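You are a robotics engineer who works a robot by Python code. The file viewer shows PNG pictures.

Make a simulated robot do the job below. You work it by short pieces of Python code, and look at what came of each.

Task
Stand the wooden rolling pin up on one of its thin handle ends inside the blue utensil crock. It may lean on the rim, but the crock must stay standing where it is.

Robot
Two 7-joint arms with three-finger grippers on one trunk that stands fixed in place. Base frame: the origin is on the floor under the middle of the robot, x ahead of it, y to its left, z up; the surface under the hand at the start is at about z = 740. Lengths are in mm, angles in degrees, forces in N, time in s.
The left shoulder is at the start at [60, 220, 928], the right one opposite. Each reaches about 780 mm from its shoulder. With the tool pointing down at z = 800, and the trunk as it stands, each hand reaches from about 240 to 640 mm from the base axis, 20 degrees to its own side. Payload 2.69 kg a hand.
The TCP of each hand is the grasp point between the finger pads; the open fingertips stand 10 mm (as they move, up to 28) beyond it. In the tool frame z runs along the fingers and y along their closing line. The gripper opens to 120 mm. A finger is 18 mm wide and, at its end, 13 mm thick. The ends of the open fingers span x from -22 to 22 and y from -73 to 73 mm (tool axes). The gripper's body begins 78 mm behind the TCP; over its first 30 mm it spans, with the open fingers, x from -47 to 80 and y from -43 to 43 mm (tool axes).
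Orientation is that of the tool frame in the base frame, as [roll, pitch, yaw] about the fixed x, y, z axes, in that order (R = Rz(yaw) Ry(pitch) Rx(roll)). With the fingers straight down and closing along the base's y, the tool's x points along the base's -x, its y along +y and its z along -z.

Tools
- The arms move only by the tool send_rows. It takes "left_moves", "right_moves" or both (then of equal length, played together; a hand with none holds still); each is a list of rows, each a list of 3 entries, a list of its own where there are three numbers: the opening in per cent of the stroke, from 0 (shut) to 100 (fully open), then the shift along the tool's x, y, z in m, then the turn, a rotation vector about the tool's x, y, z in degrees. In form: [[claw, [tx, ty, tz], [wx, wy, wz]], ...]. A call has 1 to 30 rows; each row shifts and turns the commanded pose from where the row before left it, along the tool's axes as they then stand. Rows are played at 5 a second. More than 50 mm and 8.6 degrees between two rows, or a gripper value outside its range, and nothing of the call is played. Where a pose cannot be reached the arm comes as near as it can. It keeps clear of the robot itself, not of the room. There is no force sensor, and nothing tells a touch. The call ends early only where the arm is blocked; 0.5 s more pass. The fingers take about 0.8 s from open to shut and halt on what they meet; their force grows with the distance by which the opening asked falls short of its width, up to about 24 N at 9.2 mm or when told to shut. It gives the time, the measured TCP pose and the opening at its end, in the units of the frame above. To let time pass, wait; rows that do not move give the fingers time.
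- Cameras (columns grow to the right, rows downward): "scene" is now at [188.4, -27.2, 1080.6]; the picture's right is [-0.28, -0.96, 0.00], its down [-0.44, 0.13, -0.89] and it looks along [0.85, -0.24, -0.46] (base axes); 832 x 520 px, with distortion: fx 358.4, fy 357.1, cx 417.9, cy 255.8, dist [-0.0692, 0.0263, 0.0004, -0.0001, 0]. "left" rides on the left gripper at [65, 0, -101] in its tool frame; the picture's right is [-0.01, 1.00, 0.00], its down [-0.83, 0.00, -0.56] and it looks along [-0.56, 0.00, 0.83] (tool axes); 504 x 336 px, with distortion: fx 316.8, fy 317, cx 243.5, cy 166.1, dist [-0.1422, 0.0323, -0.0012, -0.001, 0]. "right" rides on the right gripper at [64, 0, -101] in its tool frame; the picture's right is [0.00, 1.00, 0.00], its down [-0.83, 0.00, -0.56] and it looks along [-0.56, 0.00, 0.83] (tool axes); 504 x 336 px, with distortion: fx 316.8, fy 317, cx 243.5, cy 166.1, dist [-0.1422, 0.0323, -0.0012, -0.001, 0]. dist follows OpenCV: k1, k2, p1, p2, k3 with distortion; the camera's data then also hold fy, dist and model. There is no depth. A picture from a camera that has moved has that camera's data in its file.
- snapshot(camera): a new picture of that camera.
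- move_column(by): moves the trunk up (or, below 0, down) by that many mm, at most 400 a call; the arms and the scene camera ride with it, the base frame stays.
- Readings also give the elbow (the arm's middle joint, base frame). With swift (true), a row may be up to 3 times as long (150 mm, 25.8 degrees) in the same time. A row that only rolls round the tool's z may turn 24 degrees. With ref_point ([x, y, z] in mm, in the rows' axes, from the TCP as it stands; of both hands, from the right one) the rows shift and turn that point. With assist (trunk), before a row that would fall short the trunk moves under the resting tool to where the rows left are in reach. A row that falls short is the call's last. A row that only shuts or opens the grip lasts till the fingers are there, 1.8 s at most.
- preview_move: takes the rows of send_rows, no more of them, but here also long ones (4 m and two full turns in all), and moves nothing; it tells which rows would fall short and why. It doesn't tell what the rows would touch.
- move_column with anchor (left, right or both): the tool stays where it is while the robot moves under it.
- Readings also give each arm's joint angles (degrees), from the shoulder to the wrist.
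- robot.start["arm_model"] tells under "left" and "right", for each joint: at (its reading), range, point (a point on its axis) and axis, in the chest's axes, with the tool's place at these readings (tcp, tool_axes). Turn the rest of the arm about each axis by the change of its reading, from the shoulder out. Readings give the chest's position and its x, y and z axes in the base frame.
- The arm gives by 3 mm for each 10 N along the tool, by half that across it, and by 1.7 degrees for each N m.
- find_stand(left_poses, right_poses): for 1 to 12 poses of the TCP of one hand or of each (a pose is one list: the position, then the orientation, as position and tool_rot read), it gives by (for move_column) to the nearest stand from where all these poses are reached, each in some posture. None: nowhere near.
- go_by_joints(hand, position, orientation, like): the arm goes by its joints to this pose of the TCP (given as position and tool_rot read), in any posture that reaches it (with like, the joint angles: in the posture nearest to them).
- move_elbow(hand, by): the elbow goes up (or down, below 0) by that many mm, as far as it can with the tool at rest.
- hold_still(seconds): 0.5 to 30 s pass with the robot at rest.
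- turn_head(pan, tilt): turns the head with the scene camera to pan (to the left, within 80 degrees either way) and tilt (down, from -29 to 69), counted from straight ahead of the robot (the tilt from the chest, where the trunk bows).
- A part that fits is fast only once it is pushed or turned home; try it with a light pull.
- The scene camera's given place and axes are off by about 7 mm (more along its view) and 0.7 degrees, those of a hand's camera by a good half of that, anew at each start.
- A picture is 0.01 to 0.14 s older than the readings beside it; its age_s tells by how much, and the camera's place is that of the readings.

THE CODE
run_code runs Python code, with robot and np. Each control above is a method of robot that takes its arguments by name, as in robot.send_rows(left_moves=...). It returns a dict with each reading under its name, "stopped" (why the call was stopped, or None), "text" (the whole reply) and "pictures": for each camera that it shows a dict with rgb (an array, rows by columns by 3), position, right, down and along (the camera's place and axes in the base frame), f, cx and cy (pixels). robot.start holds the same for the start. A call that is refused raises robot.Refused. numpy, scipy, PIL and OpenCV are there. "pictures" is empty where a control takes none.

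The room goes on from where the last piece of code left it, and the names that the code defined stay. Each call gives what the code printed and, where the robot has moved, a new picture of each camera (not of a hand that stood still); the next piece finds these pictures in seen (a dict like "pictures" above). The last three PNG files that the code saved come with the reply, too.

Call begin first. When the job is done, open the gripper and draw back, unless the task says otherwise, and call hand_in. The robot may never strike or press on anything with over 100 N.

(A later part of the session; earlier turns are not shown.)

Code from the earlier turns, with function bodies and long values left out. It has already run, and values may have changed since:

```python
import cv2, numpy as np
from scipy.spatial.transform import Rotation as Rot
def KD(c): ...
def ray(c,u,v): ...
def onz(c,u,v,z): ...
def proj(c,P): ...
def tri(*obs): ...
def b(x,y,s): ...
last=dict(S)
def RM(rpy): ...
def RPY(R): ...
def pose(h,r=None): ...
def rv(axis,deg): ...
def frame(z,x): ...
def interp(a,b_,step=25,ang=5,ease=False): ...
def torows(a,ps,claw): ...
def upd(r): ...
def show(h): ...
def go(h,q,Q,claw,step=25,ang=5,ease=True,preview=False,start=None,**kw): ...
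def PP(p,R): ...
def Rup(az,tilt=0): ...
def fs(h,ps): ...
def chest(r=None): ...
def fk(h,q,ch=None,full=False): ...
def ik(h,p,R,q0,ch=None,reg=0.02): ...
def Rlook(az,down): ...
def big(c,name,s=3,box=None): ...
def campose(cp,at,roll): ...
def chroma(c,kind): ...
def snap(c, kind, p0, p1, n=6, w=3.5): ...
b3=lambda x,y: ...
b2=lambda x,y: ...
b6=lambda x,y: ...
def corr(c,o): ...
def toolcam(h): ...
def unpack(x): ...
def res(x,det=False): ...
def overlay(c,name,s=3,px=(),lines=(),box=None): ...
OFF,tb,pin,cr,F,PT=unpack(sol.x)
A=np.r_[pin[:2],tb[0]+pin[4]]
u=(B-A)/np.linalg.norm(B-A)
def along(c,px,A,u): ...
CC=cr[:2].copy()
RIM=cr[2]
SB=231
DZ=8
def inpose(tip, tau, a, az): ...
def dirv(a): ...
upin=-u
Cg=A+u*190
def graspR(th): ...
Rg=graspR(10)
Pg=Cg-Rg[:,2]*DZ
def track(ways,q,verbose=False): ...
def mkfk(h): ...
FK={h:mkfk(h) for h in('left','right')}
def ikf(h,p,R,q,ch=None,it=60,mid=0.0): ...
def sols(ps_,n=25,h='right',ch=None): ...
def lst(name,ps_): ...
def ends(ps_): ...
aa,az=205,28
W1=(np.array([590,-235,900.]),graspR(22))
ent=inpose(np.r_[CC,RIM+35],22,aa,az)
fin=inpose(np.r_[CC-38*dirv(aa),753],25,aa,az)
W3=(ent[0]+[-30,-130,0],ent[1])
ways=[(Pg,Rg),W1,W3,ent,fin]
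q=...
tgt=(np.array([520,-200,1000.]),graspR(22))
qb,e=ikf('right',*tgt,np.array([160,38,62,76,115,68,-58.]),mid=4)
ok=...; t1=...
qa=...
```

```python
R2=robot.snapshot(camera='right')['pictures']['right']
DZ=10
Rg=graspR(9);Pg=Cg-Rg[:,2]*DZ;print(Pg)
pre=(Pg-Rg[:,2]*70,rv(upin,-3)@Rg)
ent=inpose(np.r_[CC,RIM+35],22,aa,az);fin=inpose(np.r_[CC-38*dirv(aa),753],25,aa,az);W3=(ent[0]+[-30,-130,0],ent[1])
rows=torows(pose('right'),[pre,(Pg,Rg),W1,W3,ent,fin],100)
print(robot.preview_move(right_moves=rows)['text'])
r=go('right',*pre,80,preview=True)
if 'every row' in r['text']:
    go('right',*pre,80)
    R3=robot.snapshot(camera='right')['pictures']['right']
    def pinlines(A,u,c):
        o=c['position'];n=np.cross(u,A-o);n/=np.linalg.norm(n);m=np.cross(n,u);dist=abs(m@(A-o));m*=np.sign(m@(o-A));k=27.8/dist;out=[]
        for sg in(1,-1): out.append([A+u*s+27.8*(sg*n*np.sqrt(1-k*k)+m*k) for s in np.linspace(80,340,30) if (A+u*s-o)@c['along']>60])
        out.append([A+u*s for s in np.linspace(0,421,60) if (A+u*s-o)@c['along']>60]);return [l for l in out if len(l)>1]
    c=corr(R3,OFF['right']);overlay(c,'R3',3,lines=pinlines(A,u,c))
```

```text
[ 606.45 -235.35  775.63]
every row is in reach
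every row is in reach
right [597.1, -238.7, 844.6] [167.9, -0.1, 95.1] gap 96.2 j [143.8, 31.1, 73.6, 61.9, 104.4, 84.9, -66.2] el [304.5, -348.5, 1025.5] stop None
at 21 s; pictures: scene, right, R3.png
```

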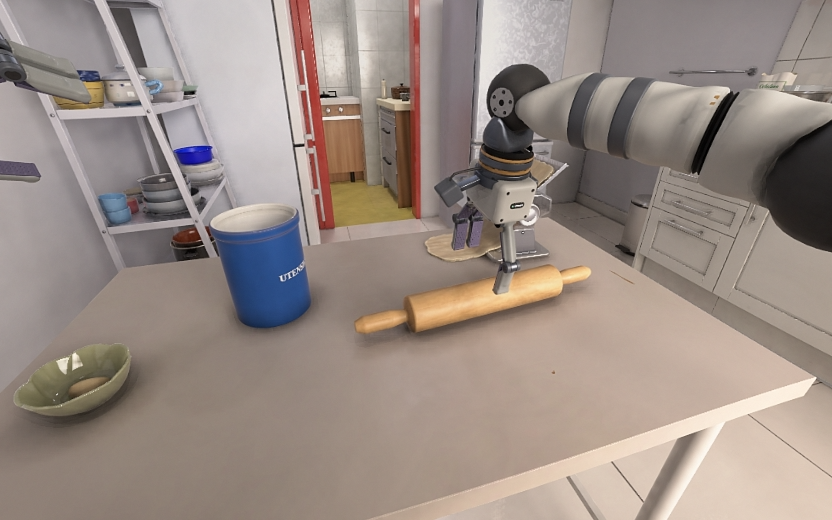

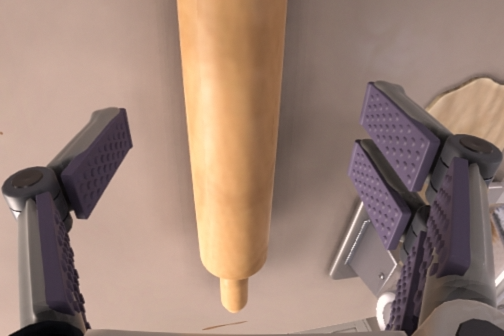

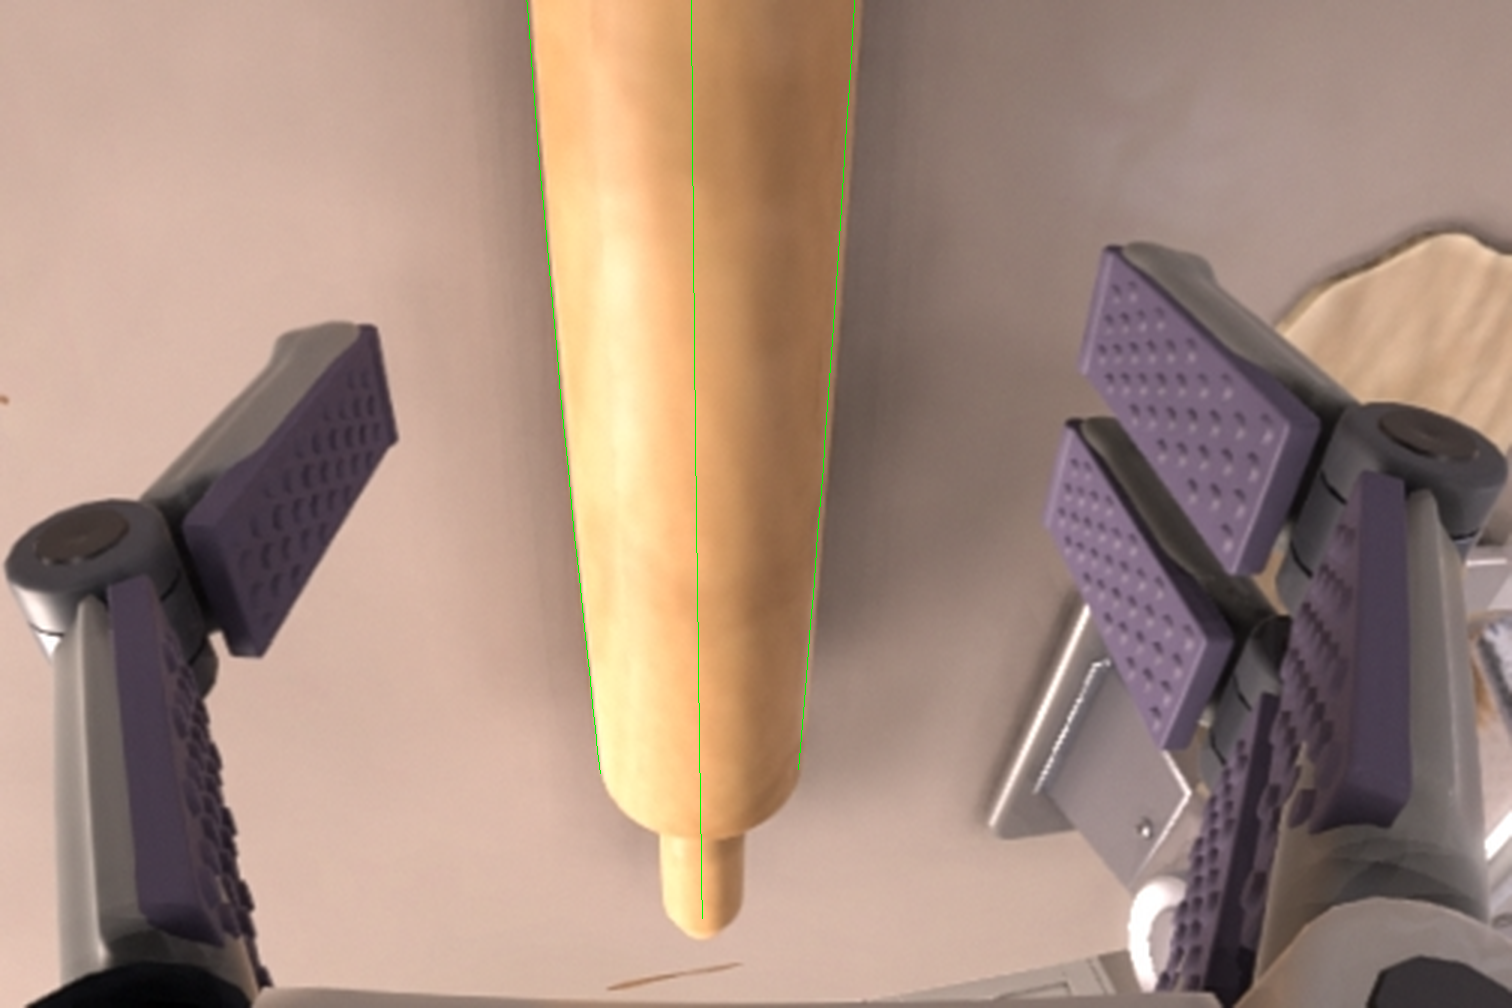

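```python
go('right',Pg+[0,0,8],Rg,72,step=12)
go('right',Pg,Rg,72,step=4)
R4=robot.snapshot(camera='right')['pictures']['right']
c=corr(R4,OFF['right']);overlay(c,'R4',2,lines=pinlines(A,u,c))
big(robot.snapshot(camera='scene')['pictures']['scene'],'S4',5,(400,200,620,350))
p,R=pose('right');print('pin centre in tool',R.T@(Cg-p),'axis',R.T@upin)
```

```text
right [606.0, -234.1, 784.0] [171.1, 0.0, 95.2] gap 86.1 j [137.1, 28.6, 72.2, 58.3, 103.9, 81.3, -67.6] el [320.8, -335.5, 997.4] stop None
right [607.3, -236.3, 775.0] [171.1, 0.0, 95.2] gap 86.1 j [136.3, 29.0, 72.0, 58.6, 103.6, 80.3, -67.6] el [320.0, -340.0, 991.1] stop None
pin centre in tool [ 1.03 -0.64  9.26] axis [ 1. -0. -0.]
at 24 s; pictures: scene, right, R4.png, S4.png
```

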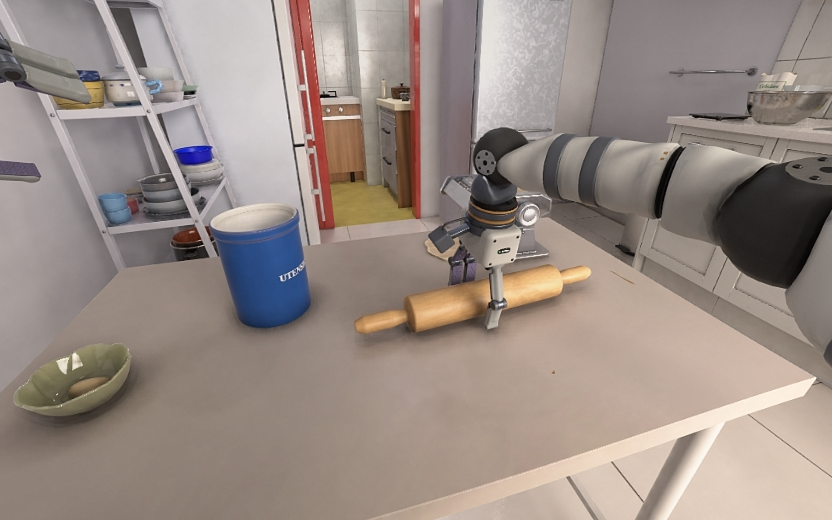

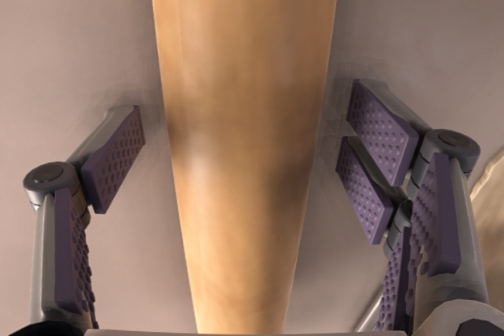

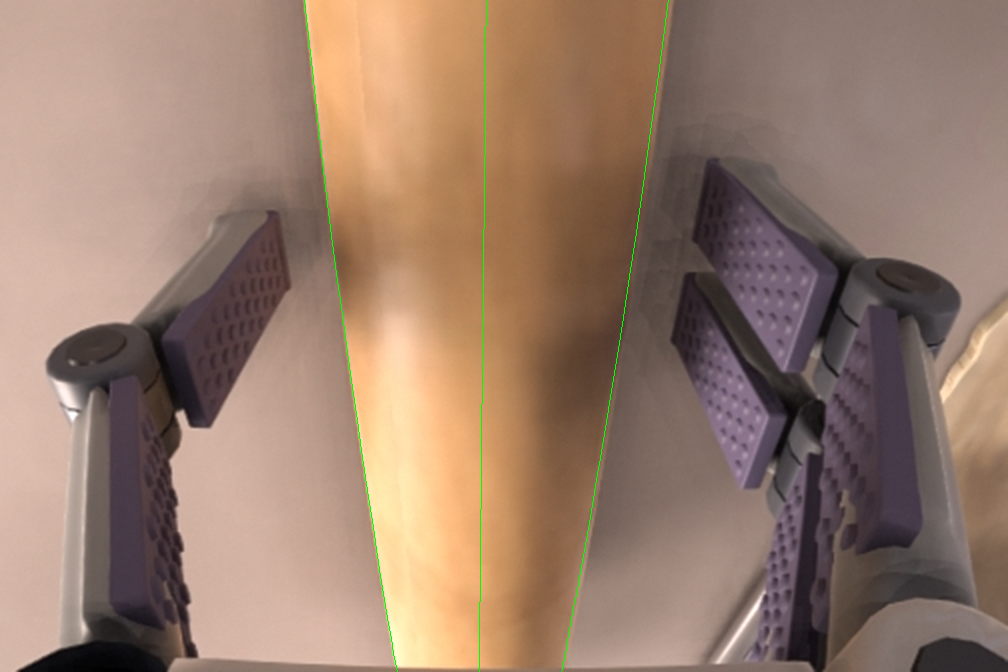

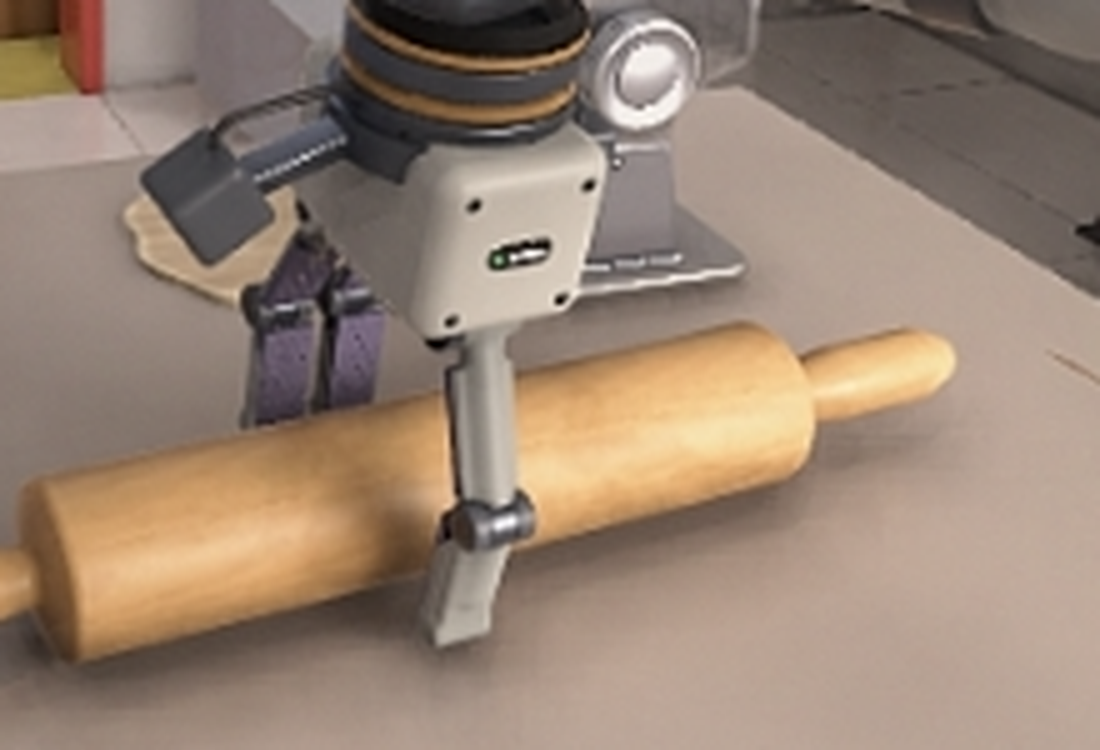

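```python
Z=[0,0,0]
r=upd(robot.send_rows(right_moves=[[62,Z,Z],[55,Z,Z],[50,Z,Z],[45,Z,Z],[0,Z,Z],[0,Z,Z]]));show('right')
R5=robot.snapshot(camera='right')['pictures']['right']
pg,Rgm=pose('right')
go('right',pg+[-3,0,30],Rgm,0,step=6)
R6=robot.snapshot(camera='right')['pictures']['right']
S6=robot.snapshot(camera='scene')['pictures']['scene']
p,R=pose('right');A6=p+R@[421-SB,0,DZ];u6=-R[:,0]
c=corr(R6,OFF['right']);overlay(c,'R6',2,lines=pinlines(A6,u6,c))
c=corr(S6,OFF['scene']);overlay(c,'S6',4,lines=pinlines(A6,u6,c),box=(330,190,630,350))
```

```text
right [607.3, -236.3, 775.1] [171.1, 0.0, 95.2] gap 55.5 j [136.4, 29.0, 72.0, 58.7, 103.6, 80.3, -67.6] el [321.4, -337.8, 993.2] stop None
right [603.8, -237.8, 806.0] [171.0, -0.1, 95.2] gap 55.5 j [139.1, 28.9, 72.8, 57.7, 104.7, 83.7, -68.4] el [316.9, -338.3, 1007.2] stop None
at 28 s; pictures: scene, right, R6.png, S6.png
```

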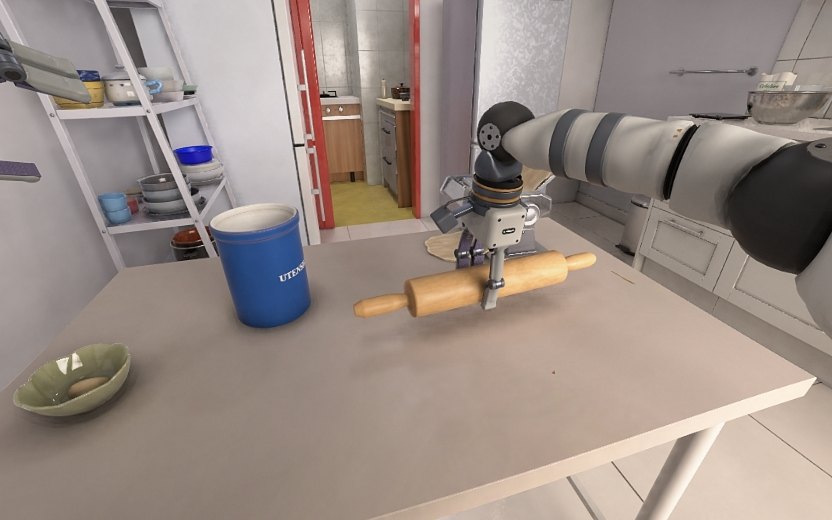

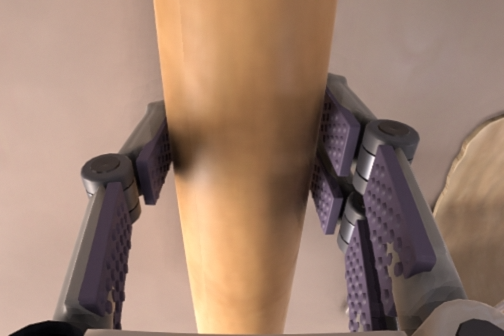

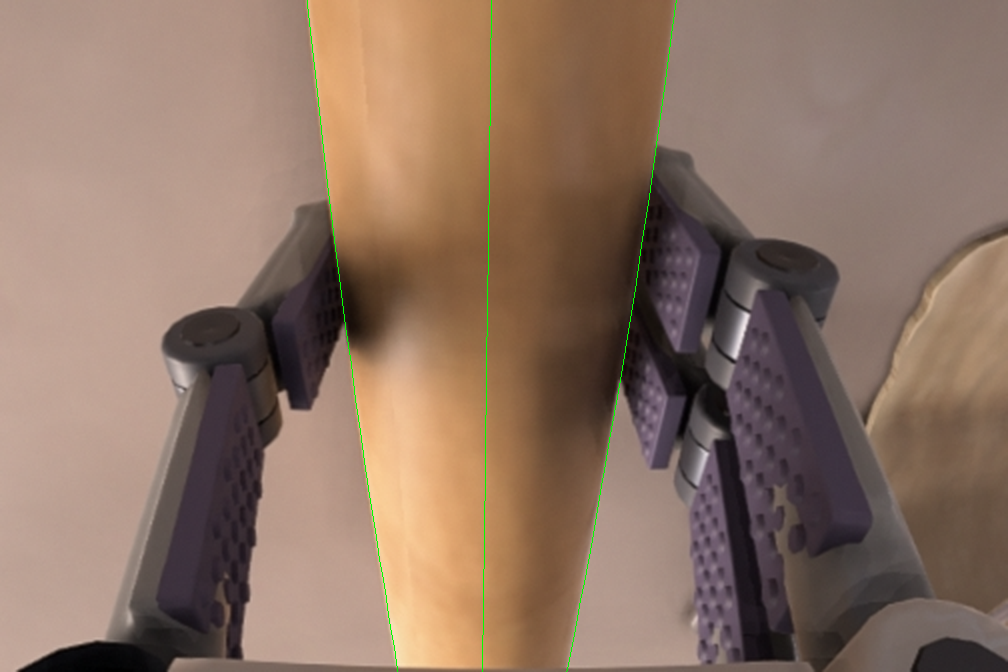

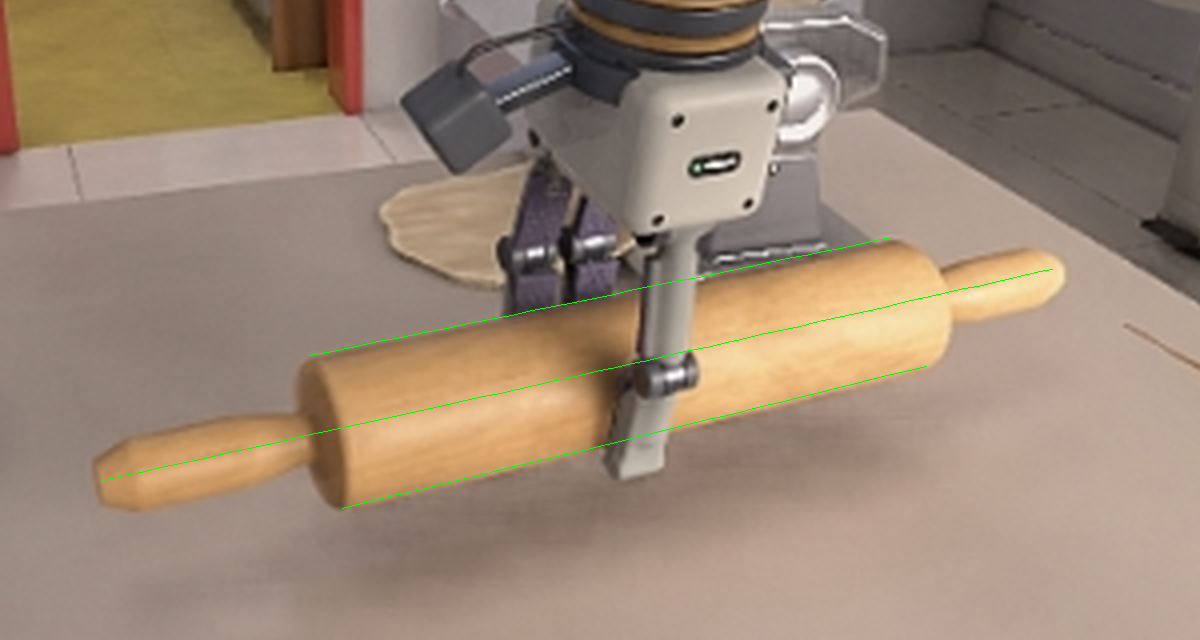

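```python
r=robot.preview_move(right_moves=torows(pose('right'),[W1,W3,ent,fin],0));print(r['text'])
if 'every row' in r['text']:
    go('right',*W1,0,step=15,ang=3)
    Wm=interp(W1,W3,1000,200)[0]
    mid=(0.5*(W1[0]+W3[0]),W1[1]@Rot.from_rotvec(Rot.from_matrix(W1[1].T@W3[1]).as_rotvec()*0.5).as_matrix())
    if not last['stopped']: go('right',*mid,0,step=15,ang=4)
```

```text
every row is in reach
right [591.2, -232.4, 900.1] [158.2, 0.0, 95.6] gap 55.5 j [150.7, 36.7, 75.1, 73.8, 100.9, 81.3, -59.8] el [279.3, -374.2, 1044.8] stop None
right [594.4, -163.2, 1020.5] [131.2, -50.2, 95.4] gap 55.5 j [148.7, 53.6, 87.3, 92.7, 105.0, 43.8, -28.9] el [233.6, -436.6, 1015.0] stop None
at 35 s; pictures: scene, right
```

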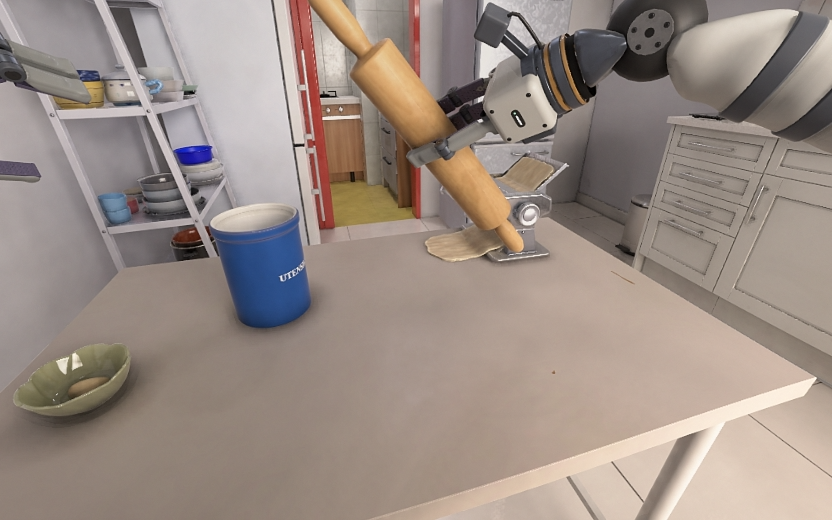

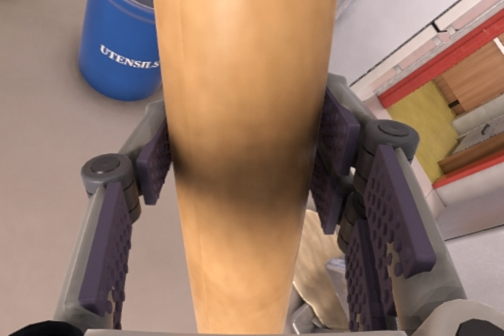

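```python
r=robot.preview_move(right_moves=torows(pose('right'),[W3,ent,fin],0));print(r['text'])
def check(tag,box=(150,0,560,350),sb=None,dz=None):
    global Sx,Lx
    Sx=corr(robot.snapshot(camera='scene')['pictures']['scene'],OFF['scene']);Lx=corr(robot.snapshot(camera='left')['pictures']['left'],OFF['left'])
    p,R=pose('right');sb=sb or SB;dz=DZ if dz is None else dz;A6=p+R@[421-sb,0,dz];u6=-R[:,0]
    circ=lambda r_,z:[np.r_[CC+r_*dirv(t),z] for t in range(0,361,10)]
    overlay(Sx,'S'+tag,3,lines=pinlines(A6,u6,Sx)+[circ(59.6,RIM)],box=box)
    overlay(Lx,'L'+tag,3,lines=pinlines(A6,u6,Lx)+[circ(59.6,RIM)])
    print('tip',A6+421*u6,'tilt',np.degrees(np.arccos(R[2,0])))
if 'every row' in r['text']:
    go('right',*W3,0,step=12,ang=3)
    check('7')
```

```text
every row is in reach
right [599.6, -97.8, 1146.8] [2.9, -68.1, -155.0] gap 55.5 j [116.8, 40.5, 122.9, 105.4, 10.3, 34.5, 67.2] el [297.6, -389.7, 928.1] stop None
tip [685.87 -57.01 936.19] tilt 21.899999999999995
at 42 s; pictures: scene, right, S7.png, L7.png
```

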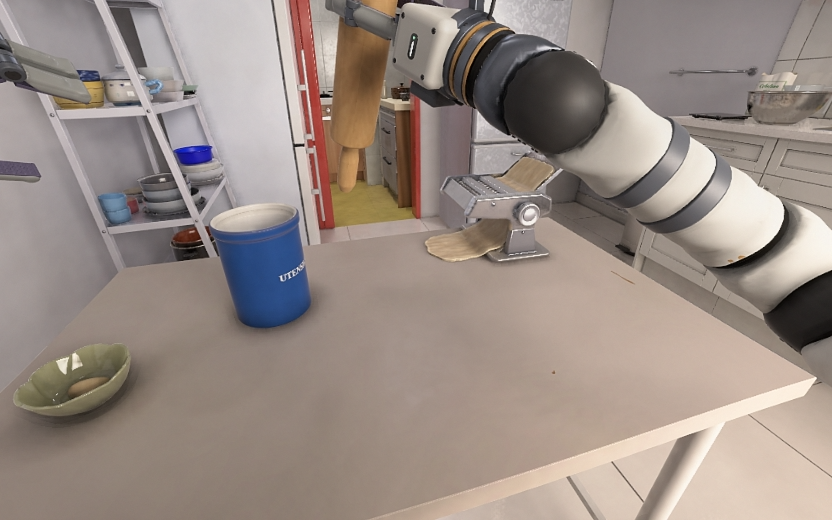

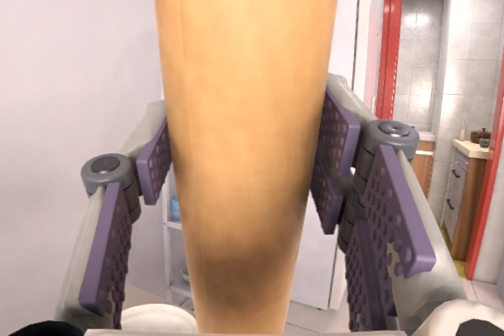

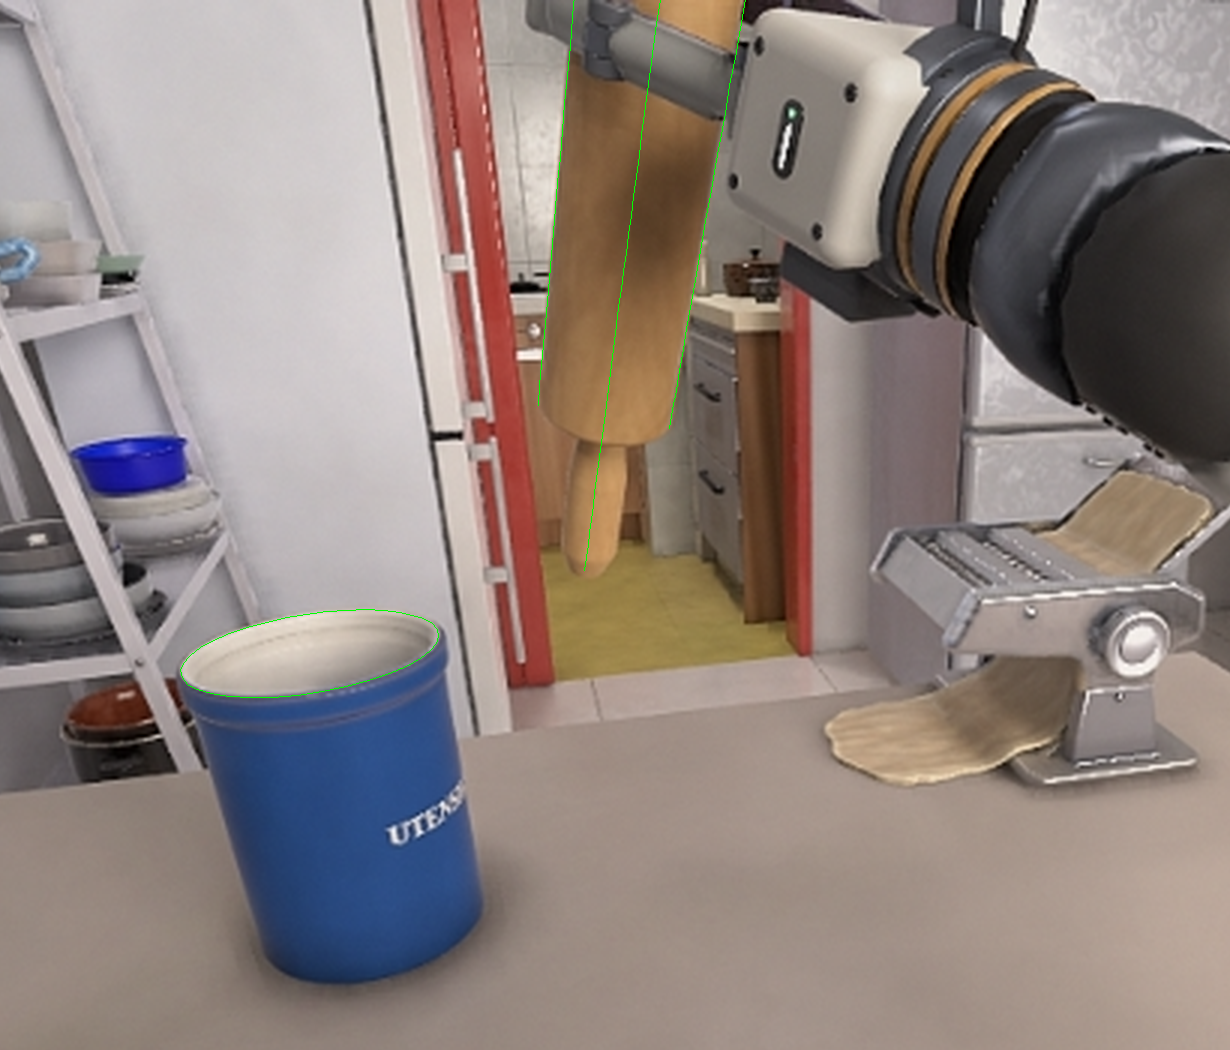

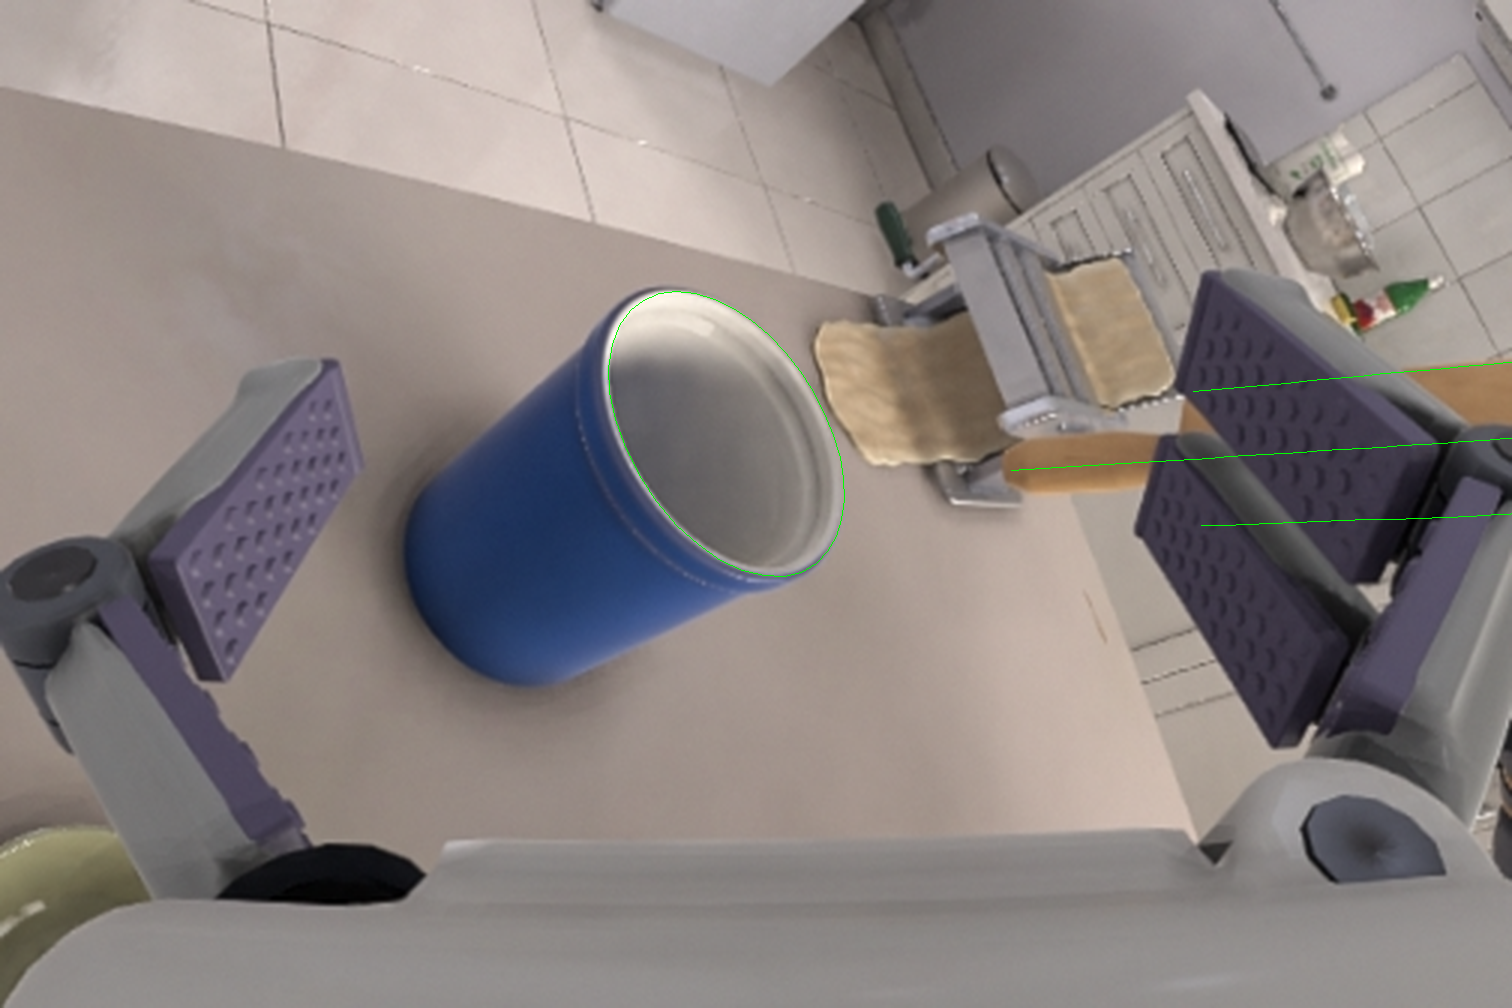

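```python
def clear(ps_):
    p,R=ps_;tip=p+R@[-SB,0,DZ];x=R[:,0];worst=99
    for s in np.arange(0,230,2.):
        r_=np.interp(s,[0,15,55,76,78,340],[7,13,13,9,27.8,27.8]);c=tip+x*s
        ring=c+r_*(np.outer(np.cos(np.linspace(0,6.28,36)),R[:,1])+np.outer(np.sin(np.linspace(0,6.28,36)),R[:,2]))
        ring=ring[ring[:,2]<RIM+1]
        if len(ring): worst=min(worst,(np.where(ring[:,2]>887,56,52.3)-np.linalg.norm(ring[:,:2]-CC,axis=1)).min())
    return worst
I1=inpose(np.r_[CC+0*dirv(aa),880],18,aa,az)
I2=inpose(np.r_[CC-18*dirv(aa),800],13,aa,az)
I3=inpose(np.r_[CC-25*dirv(aa),765],15,aa,az)
I4=inpose(np.r_[CC-41*dirv(aa),760],24,aa,az)
W=[ent,I1,I2,I3,I4]
for a,b_ in zip(W[:-1],W[1:]): print([round(clear(x),1) for x in interp(a,b_,15,3)])
r=robot.preview_move(right_moves=torows(pose('right'),W,0));print(r['text'])
if 'every row' in r['text']:
    go('right',*ent,0,step=12,ang=3)
    if not last['stopped']: go('right',*I1,0,step=8,ang=2)
    check('8')
```

```text
[99, 99, np.float64(42.4), np.float64(35.6)]
[np.float64(34.8), np.float64(35.0), np.float64(34.8), np.float64(19.9), np.float64(20.7), np.float64(22.1)]
[np.float64(20.1), np.float64(18.3), np.float64(15.8)]
[np.float64(13.6), np.float64(11.0), np.float64(7.4), np.float64(4.1)]
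every row is in reach
right [632.1, 36.3, 1145.5] [2.7, -67.5, -155.3] gap 55.5 j [118.3, 14.8, 120.4, 87.6, -4.1, 39.6, 69.1] el [350.1, -272.6, 930.3] stop None
right [644.0, 41.2, 1095.5] [3.0, -72.0, -155.2] gap 55.5 j [114.8, 15.5, 118.2, 88.3, -3.8, 39.5, 69.3] el [347.8, -274.3, 909.2] stop None
tip [717.2   75.6  878.89] tilt 17.999999999999986
at 48 s; pictures: scene, right, S8.png, L8.png
```

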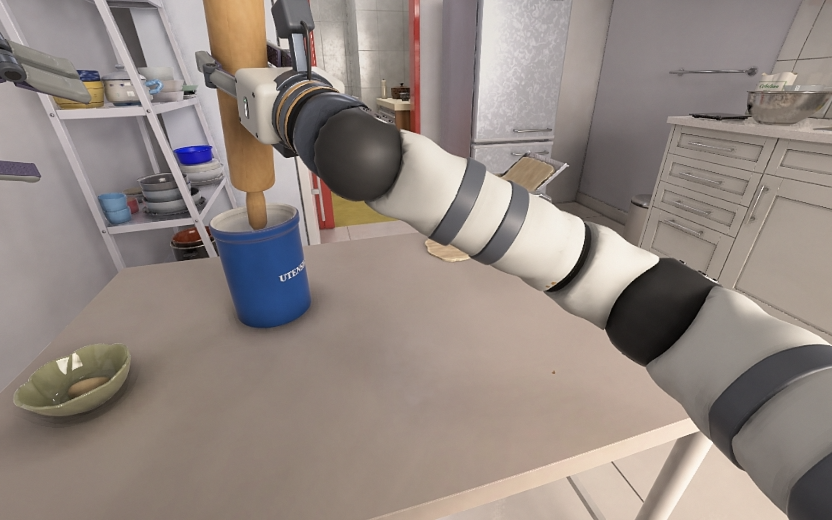

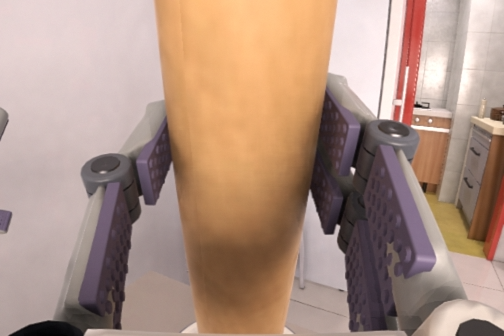

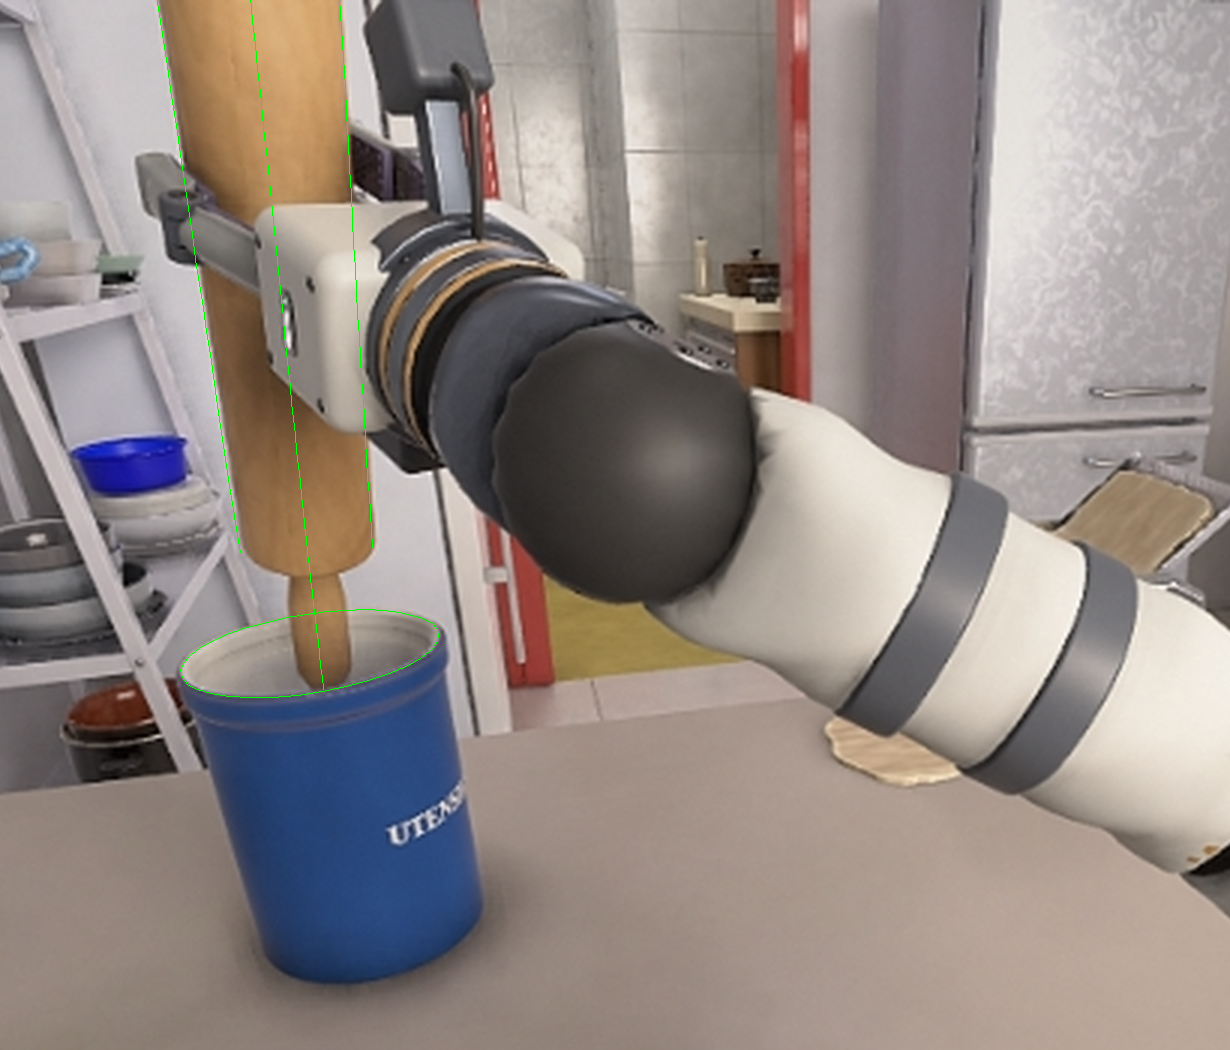

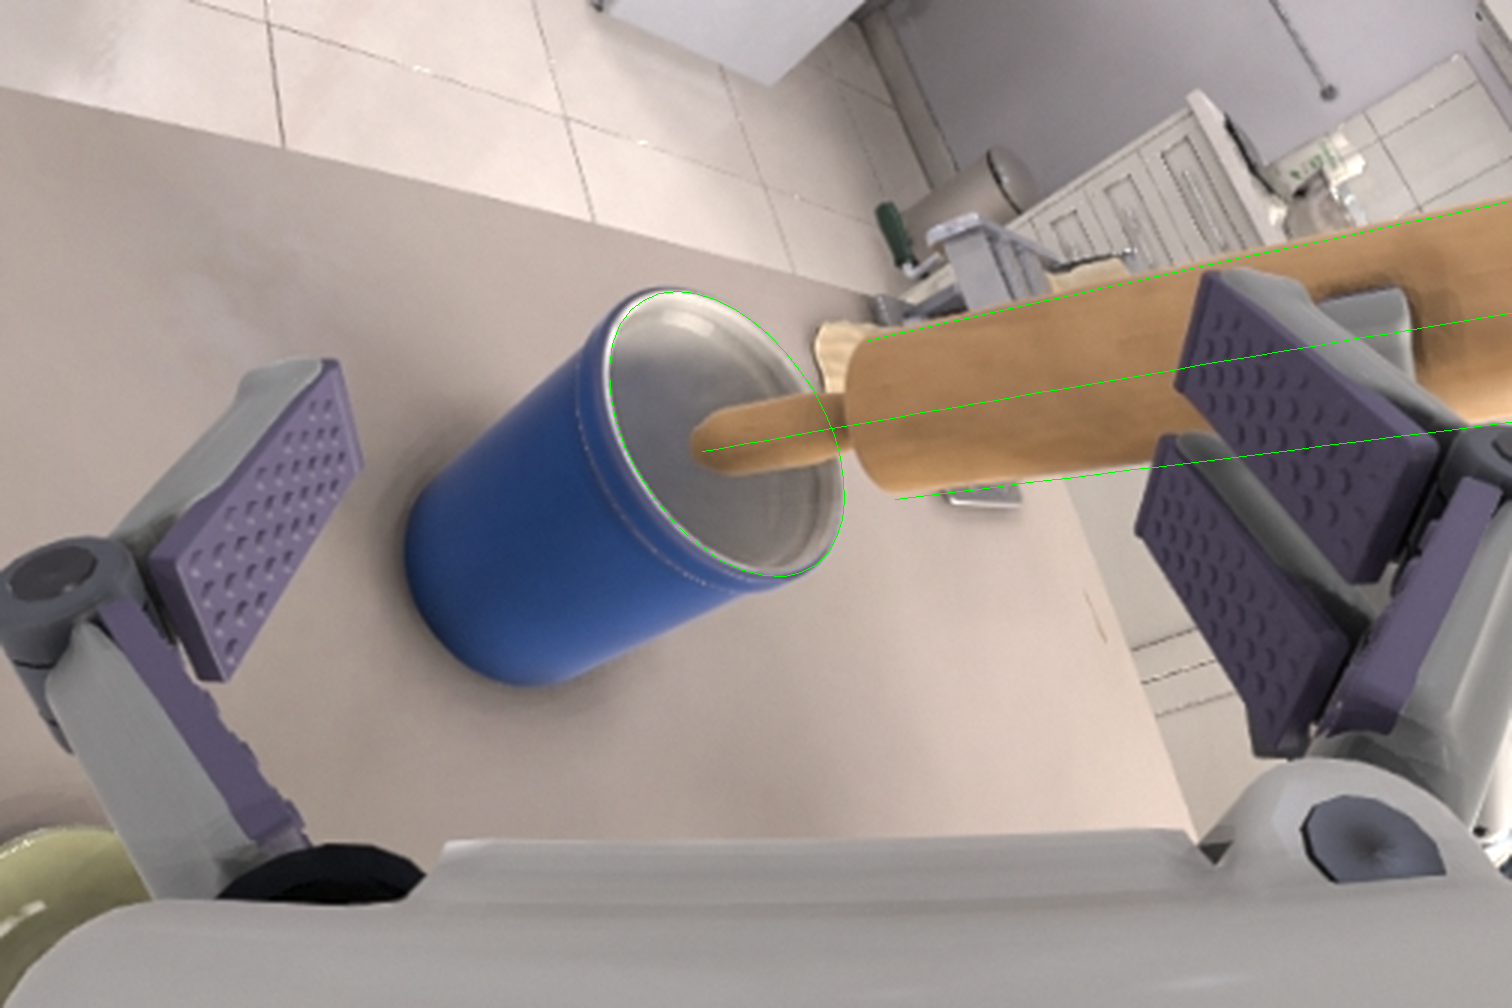

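```python
r=upd(robot.move_elbow(hand='right',by=60));show('right')
r=robot.preview_move(right_moves=torows(pose('right'),[I2,I3,I4],0));print(r['text'])
if 'every row' in r['text']:
    go('right',*I2,0,step=8,ang=2)
    check('9')
```

```text
right [644.8, 40.6, 1094.2] [2.5, -72.4, -154.8] gap 55.5 j [128.4, 20.1, 98.2, 88.4, -6.9, 40.8, 92.6] el [340.7, -291.5, 974.8] stop None
every row is in reach
right [675.0, 58.0, 1024.5] [3.4, -76.5, -155.1] gap 55.5 j [121.6, 15.9, 96.9, 80.8, -12.8, 36.4, 95.1] el [349.0, -273.7, 940.9] stop None
tip [732.47  85.33 802.21] tilt 13.500000000000037
at 53 s; pictures: scene, right, S9.png, L9.png
```

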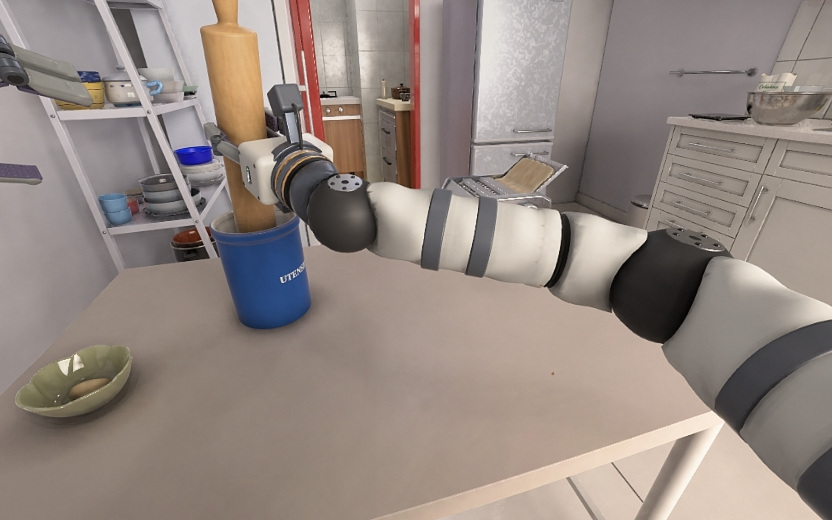

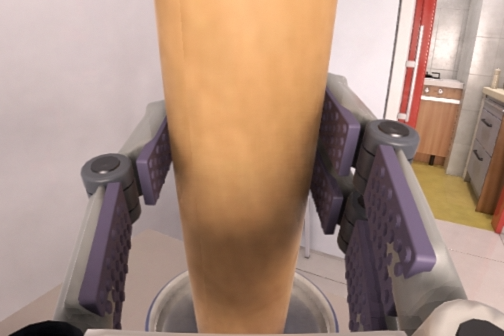

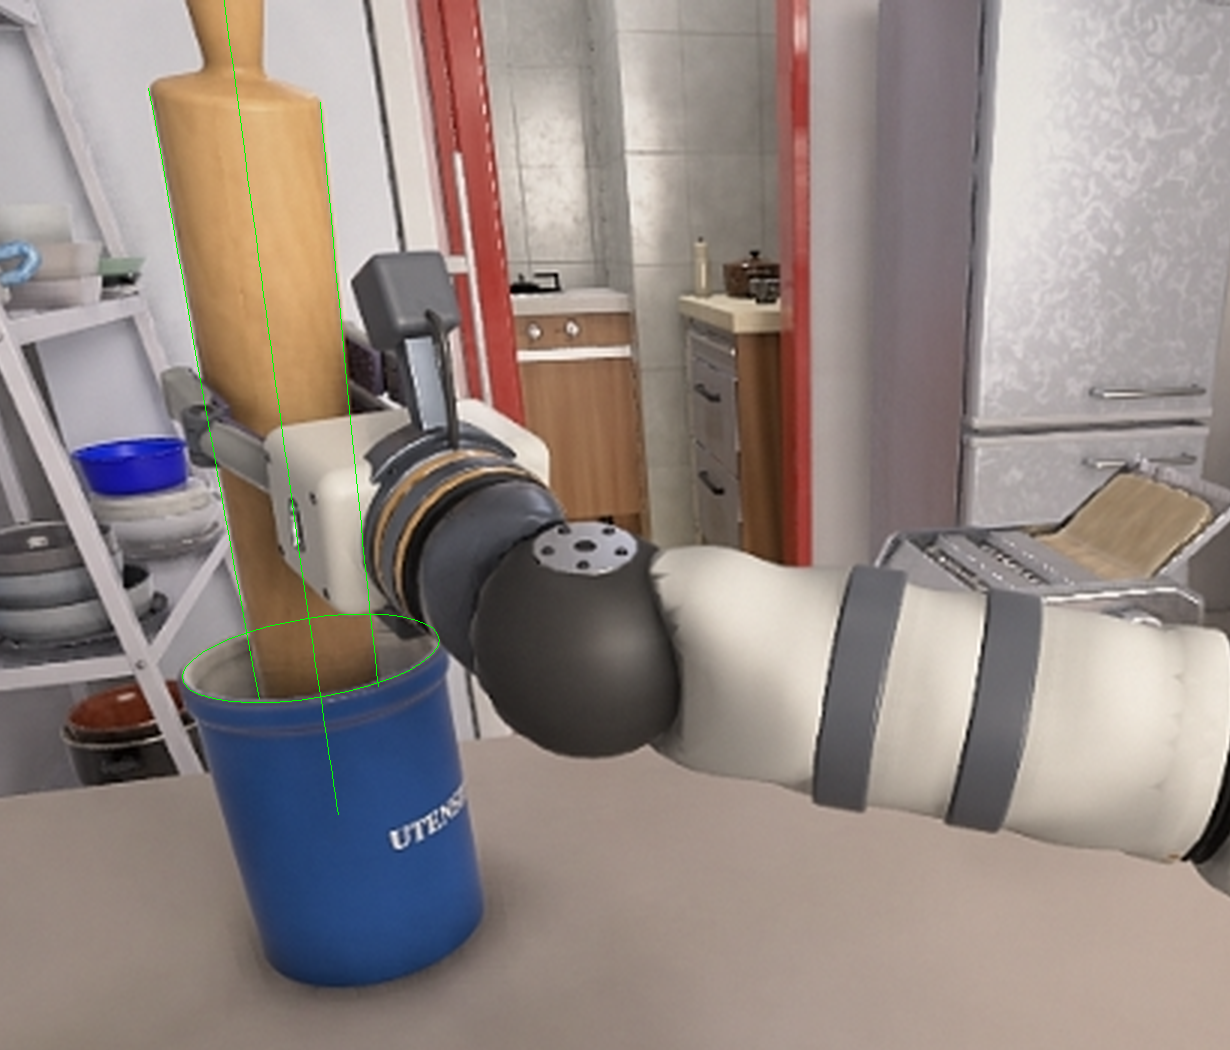

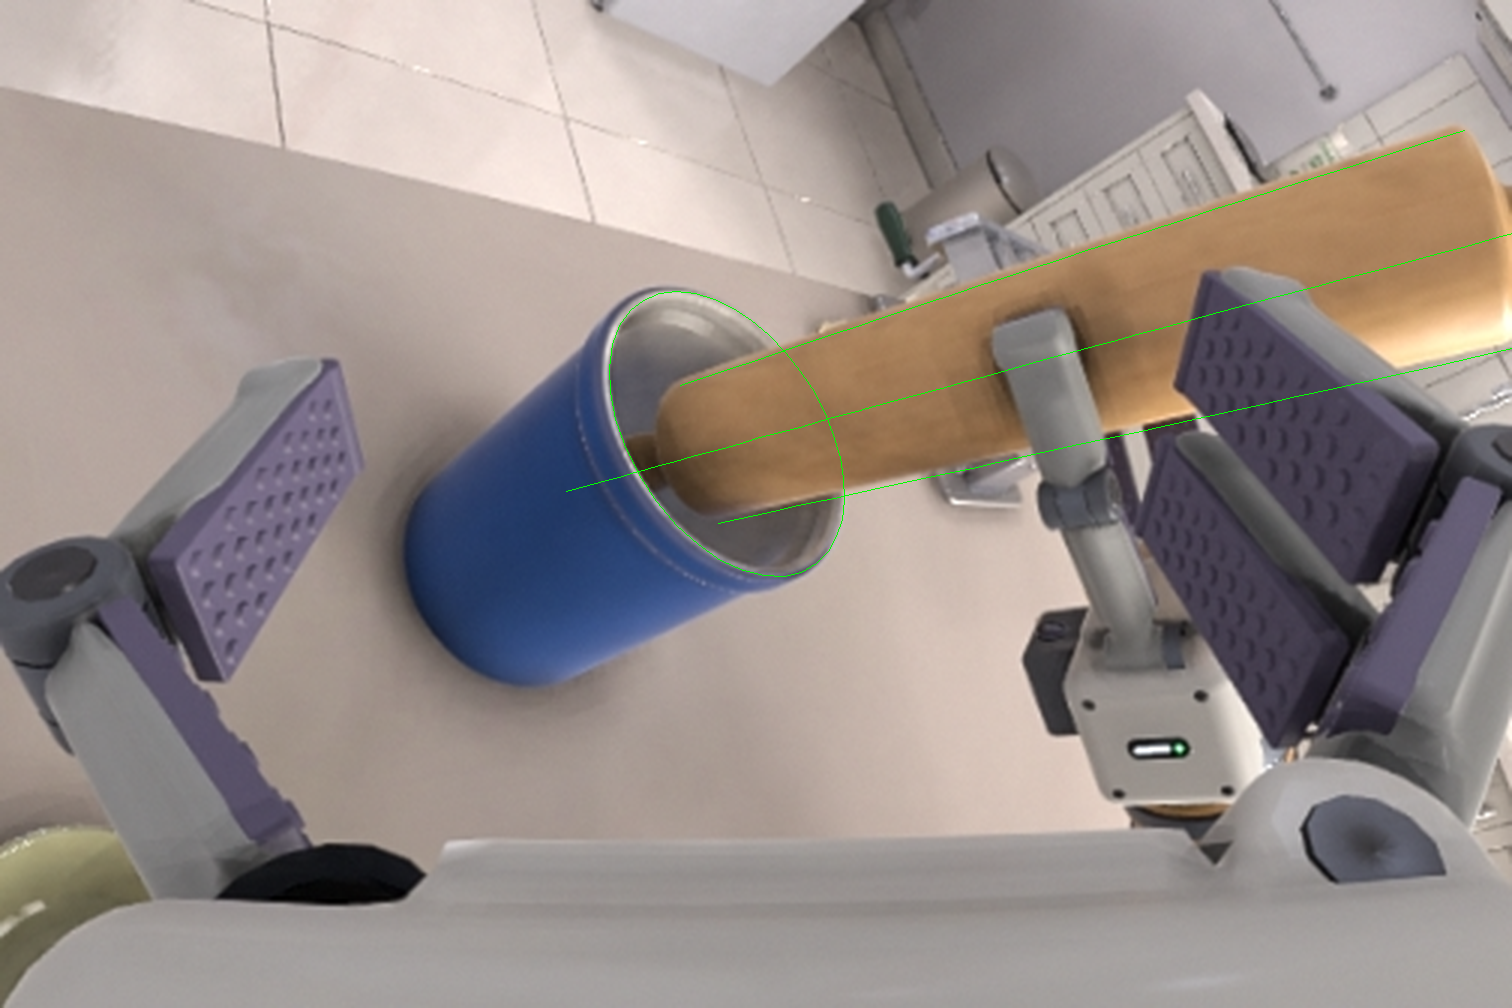

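```python
go('right',*I3,0,step=6,ang=2)
I4=inpose(np.r_[CC-37*dirv(aa),762],22.5,aa,az);print(clear(I4))
if not last['stopped']: go('right',*I4,0,step=5,ang=1.5)
check('10');print(clear(pose('right')))
Rref=robot.snapshot(camera='right')['pictures']['right']
```

```text
right [678.1, 55.9, 984.4] [3.1, -75.3, -155.2] gap 55.5 j [114.5, 15.6, 98.5, 80.4, -23.5, 36.6, 99.3] el [348.7, -271.9, 903.4] stop None
5.321439668603347
right [661.3, 52.2, 974.6] [2.6, -67.7, -154.8] gap 55.5 j [106.5, 16.0, 102.4, 82.7, -42.6, 38.6, 107.6] el [339.7, -273.1, 866.9] stop None
tip [748.78  93.87 764.67] tilt 22.29999999999996
6.423716305519356
at 58 s; pictures: scene, right, S10.png, L10.png
```

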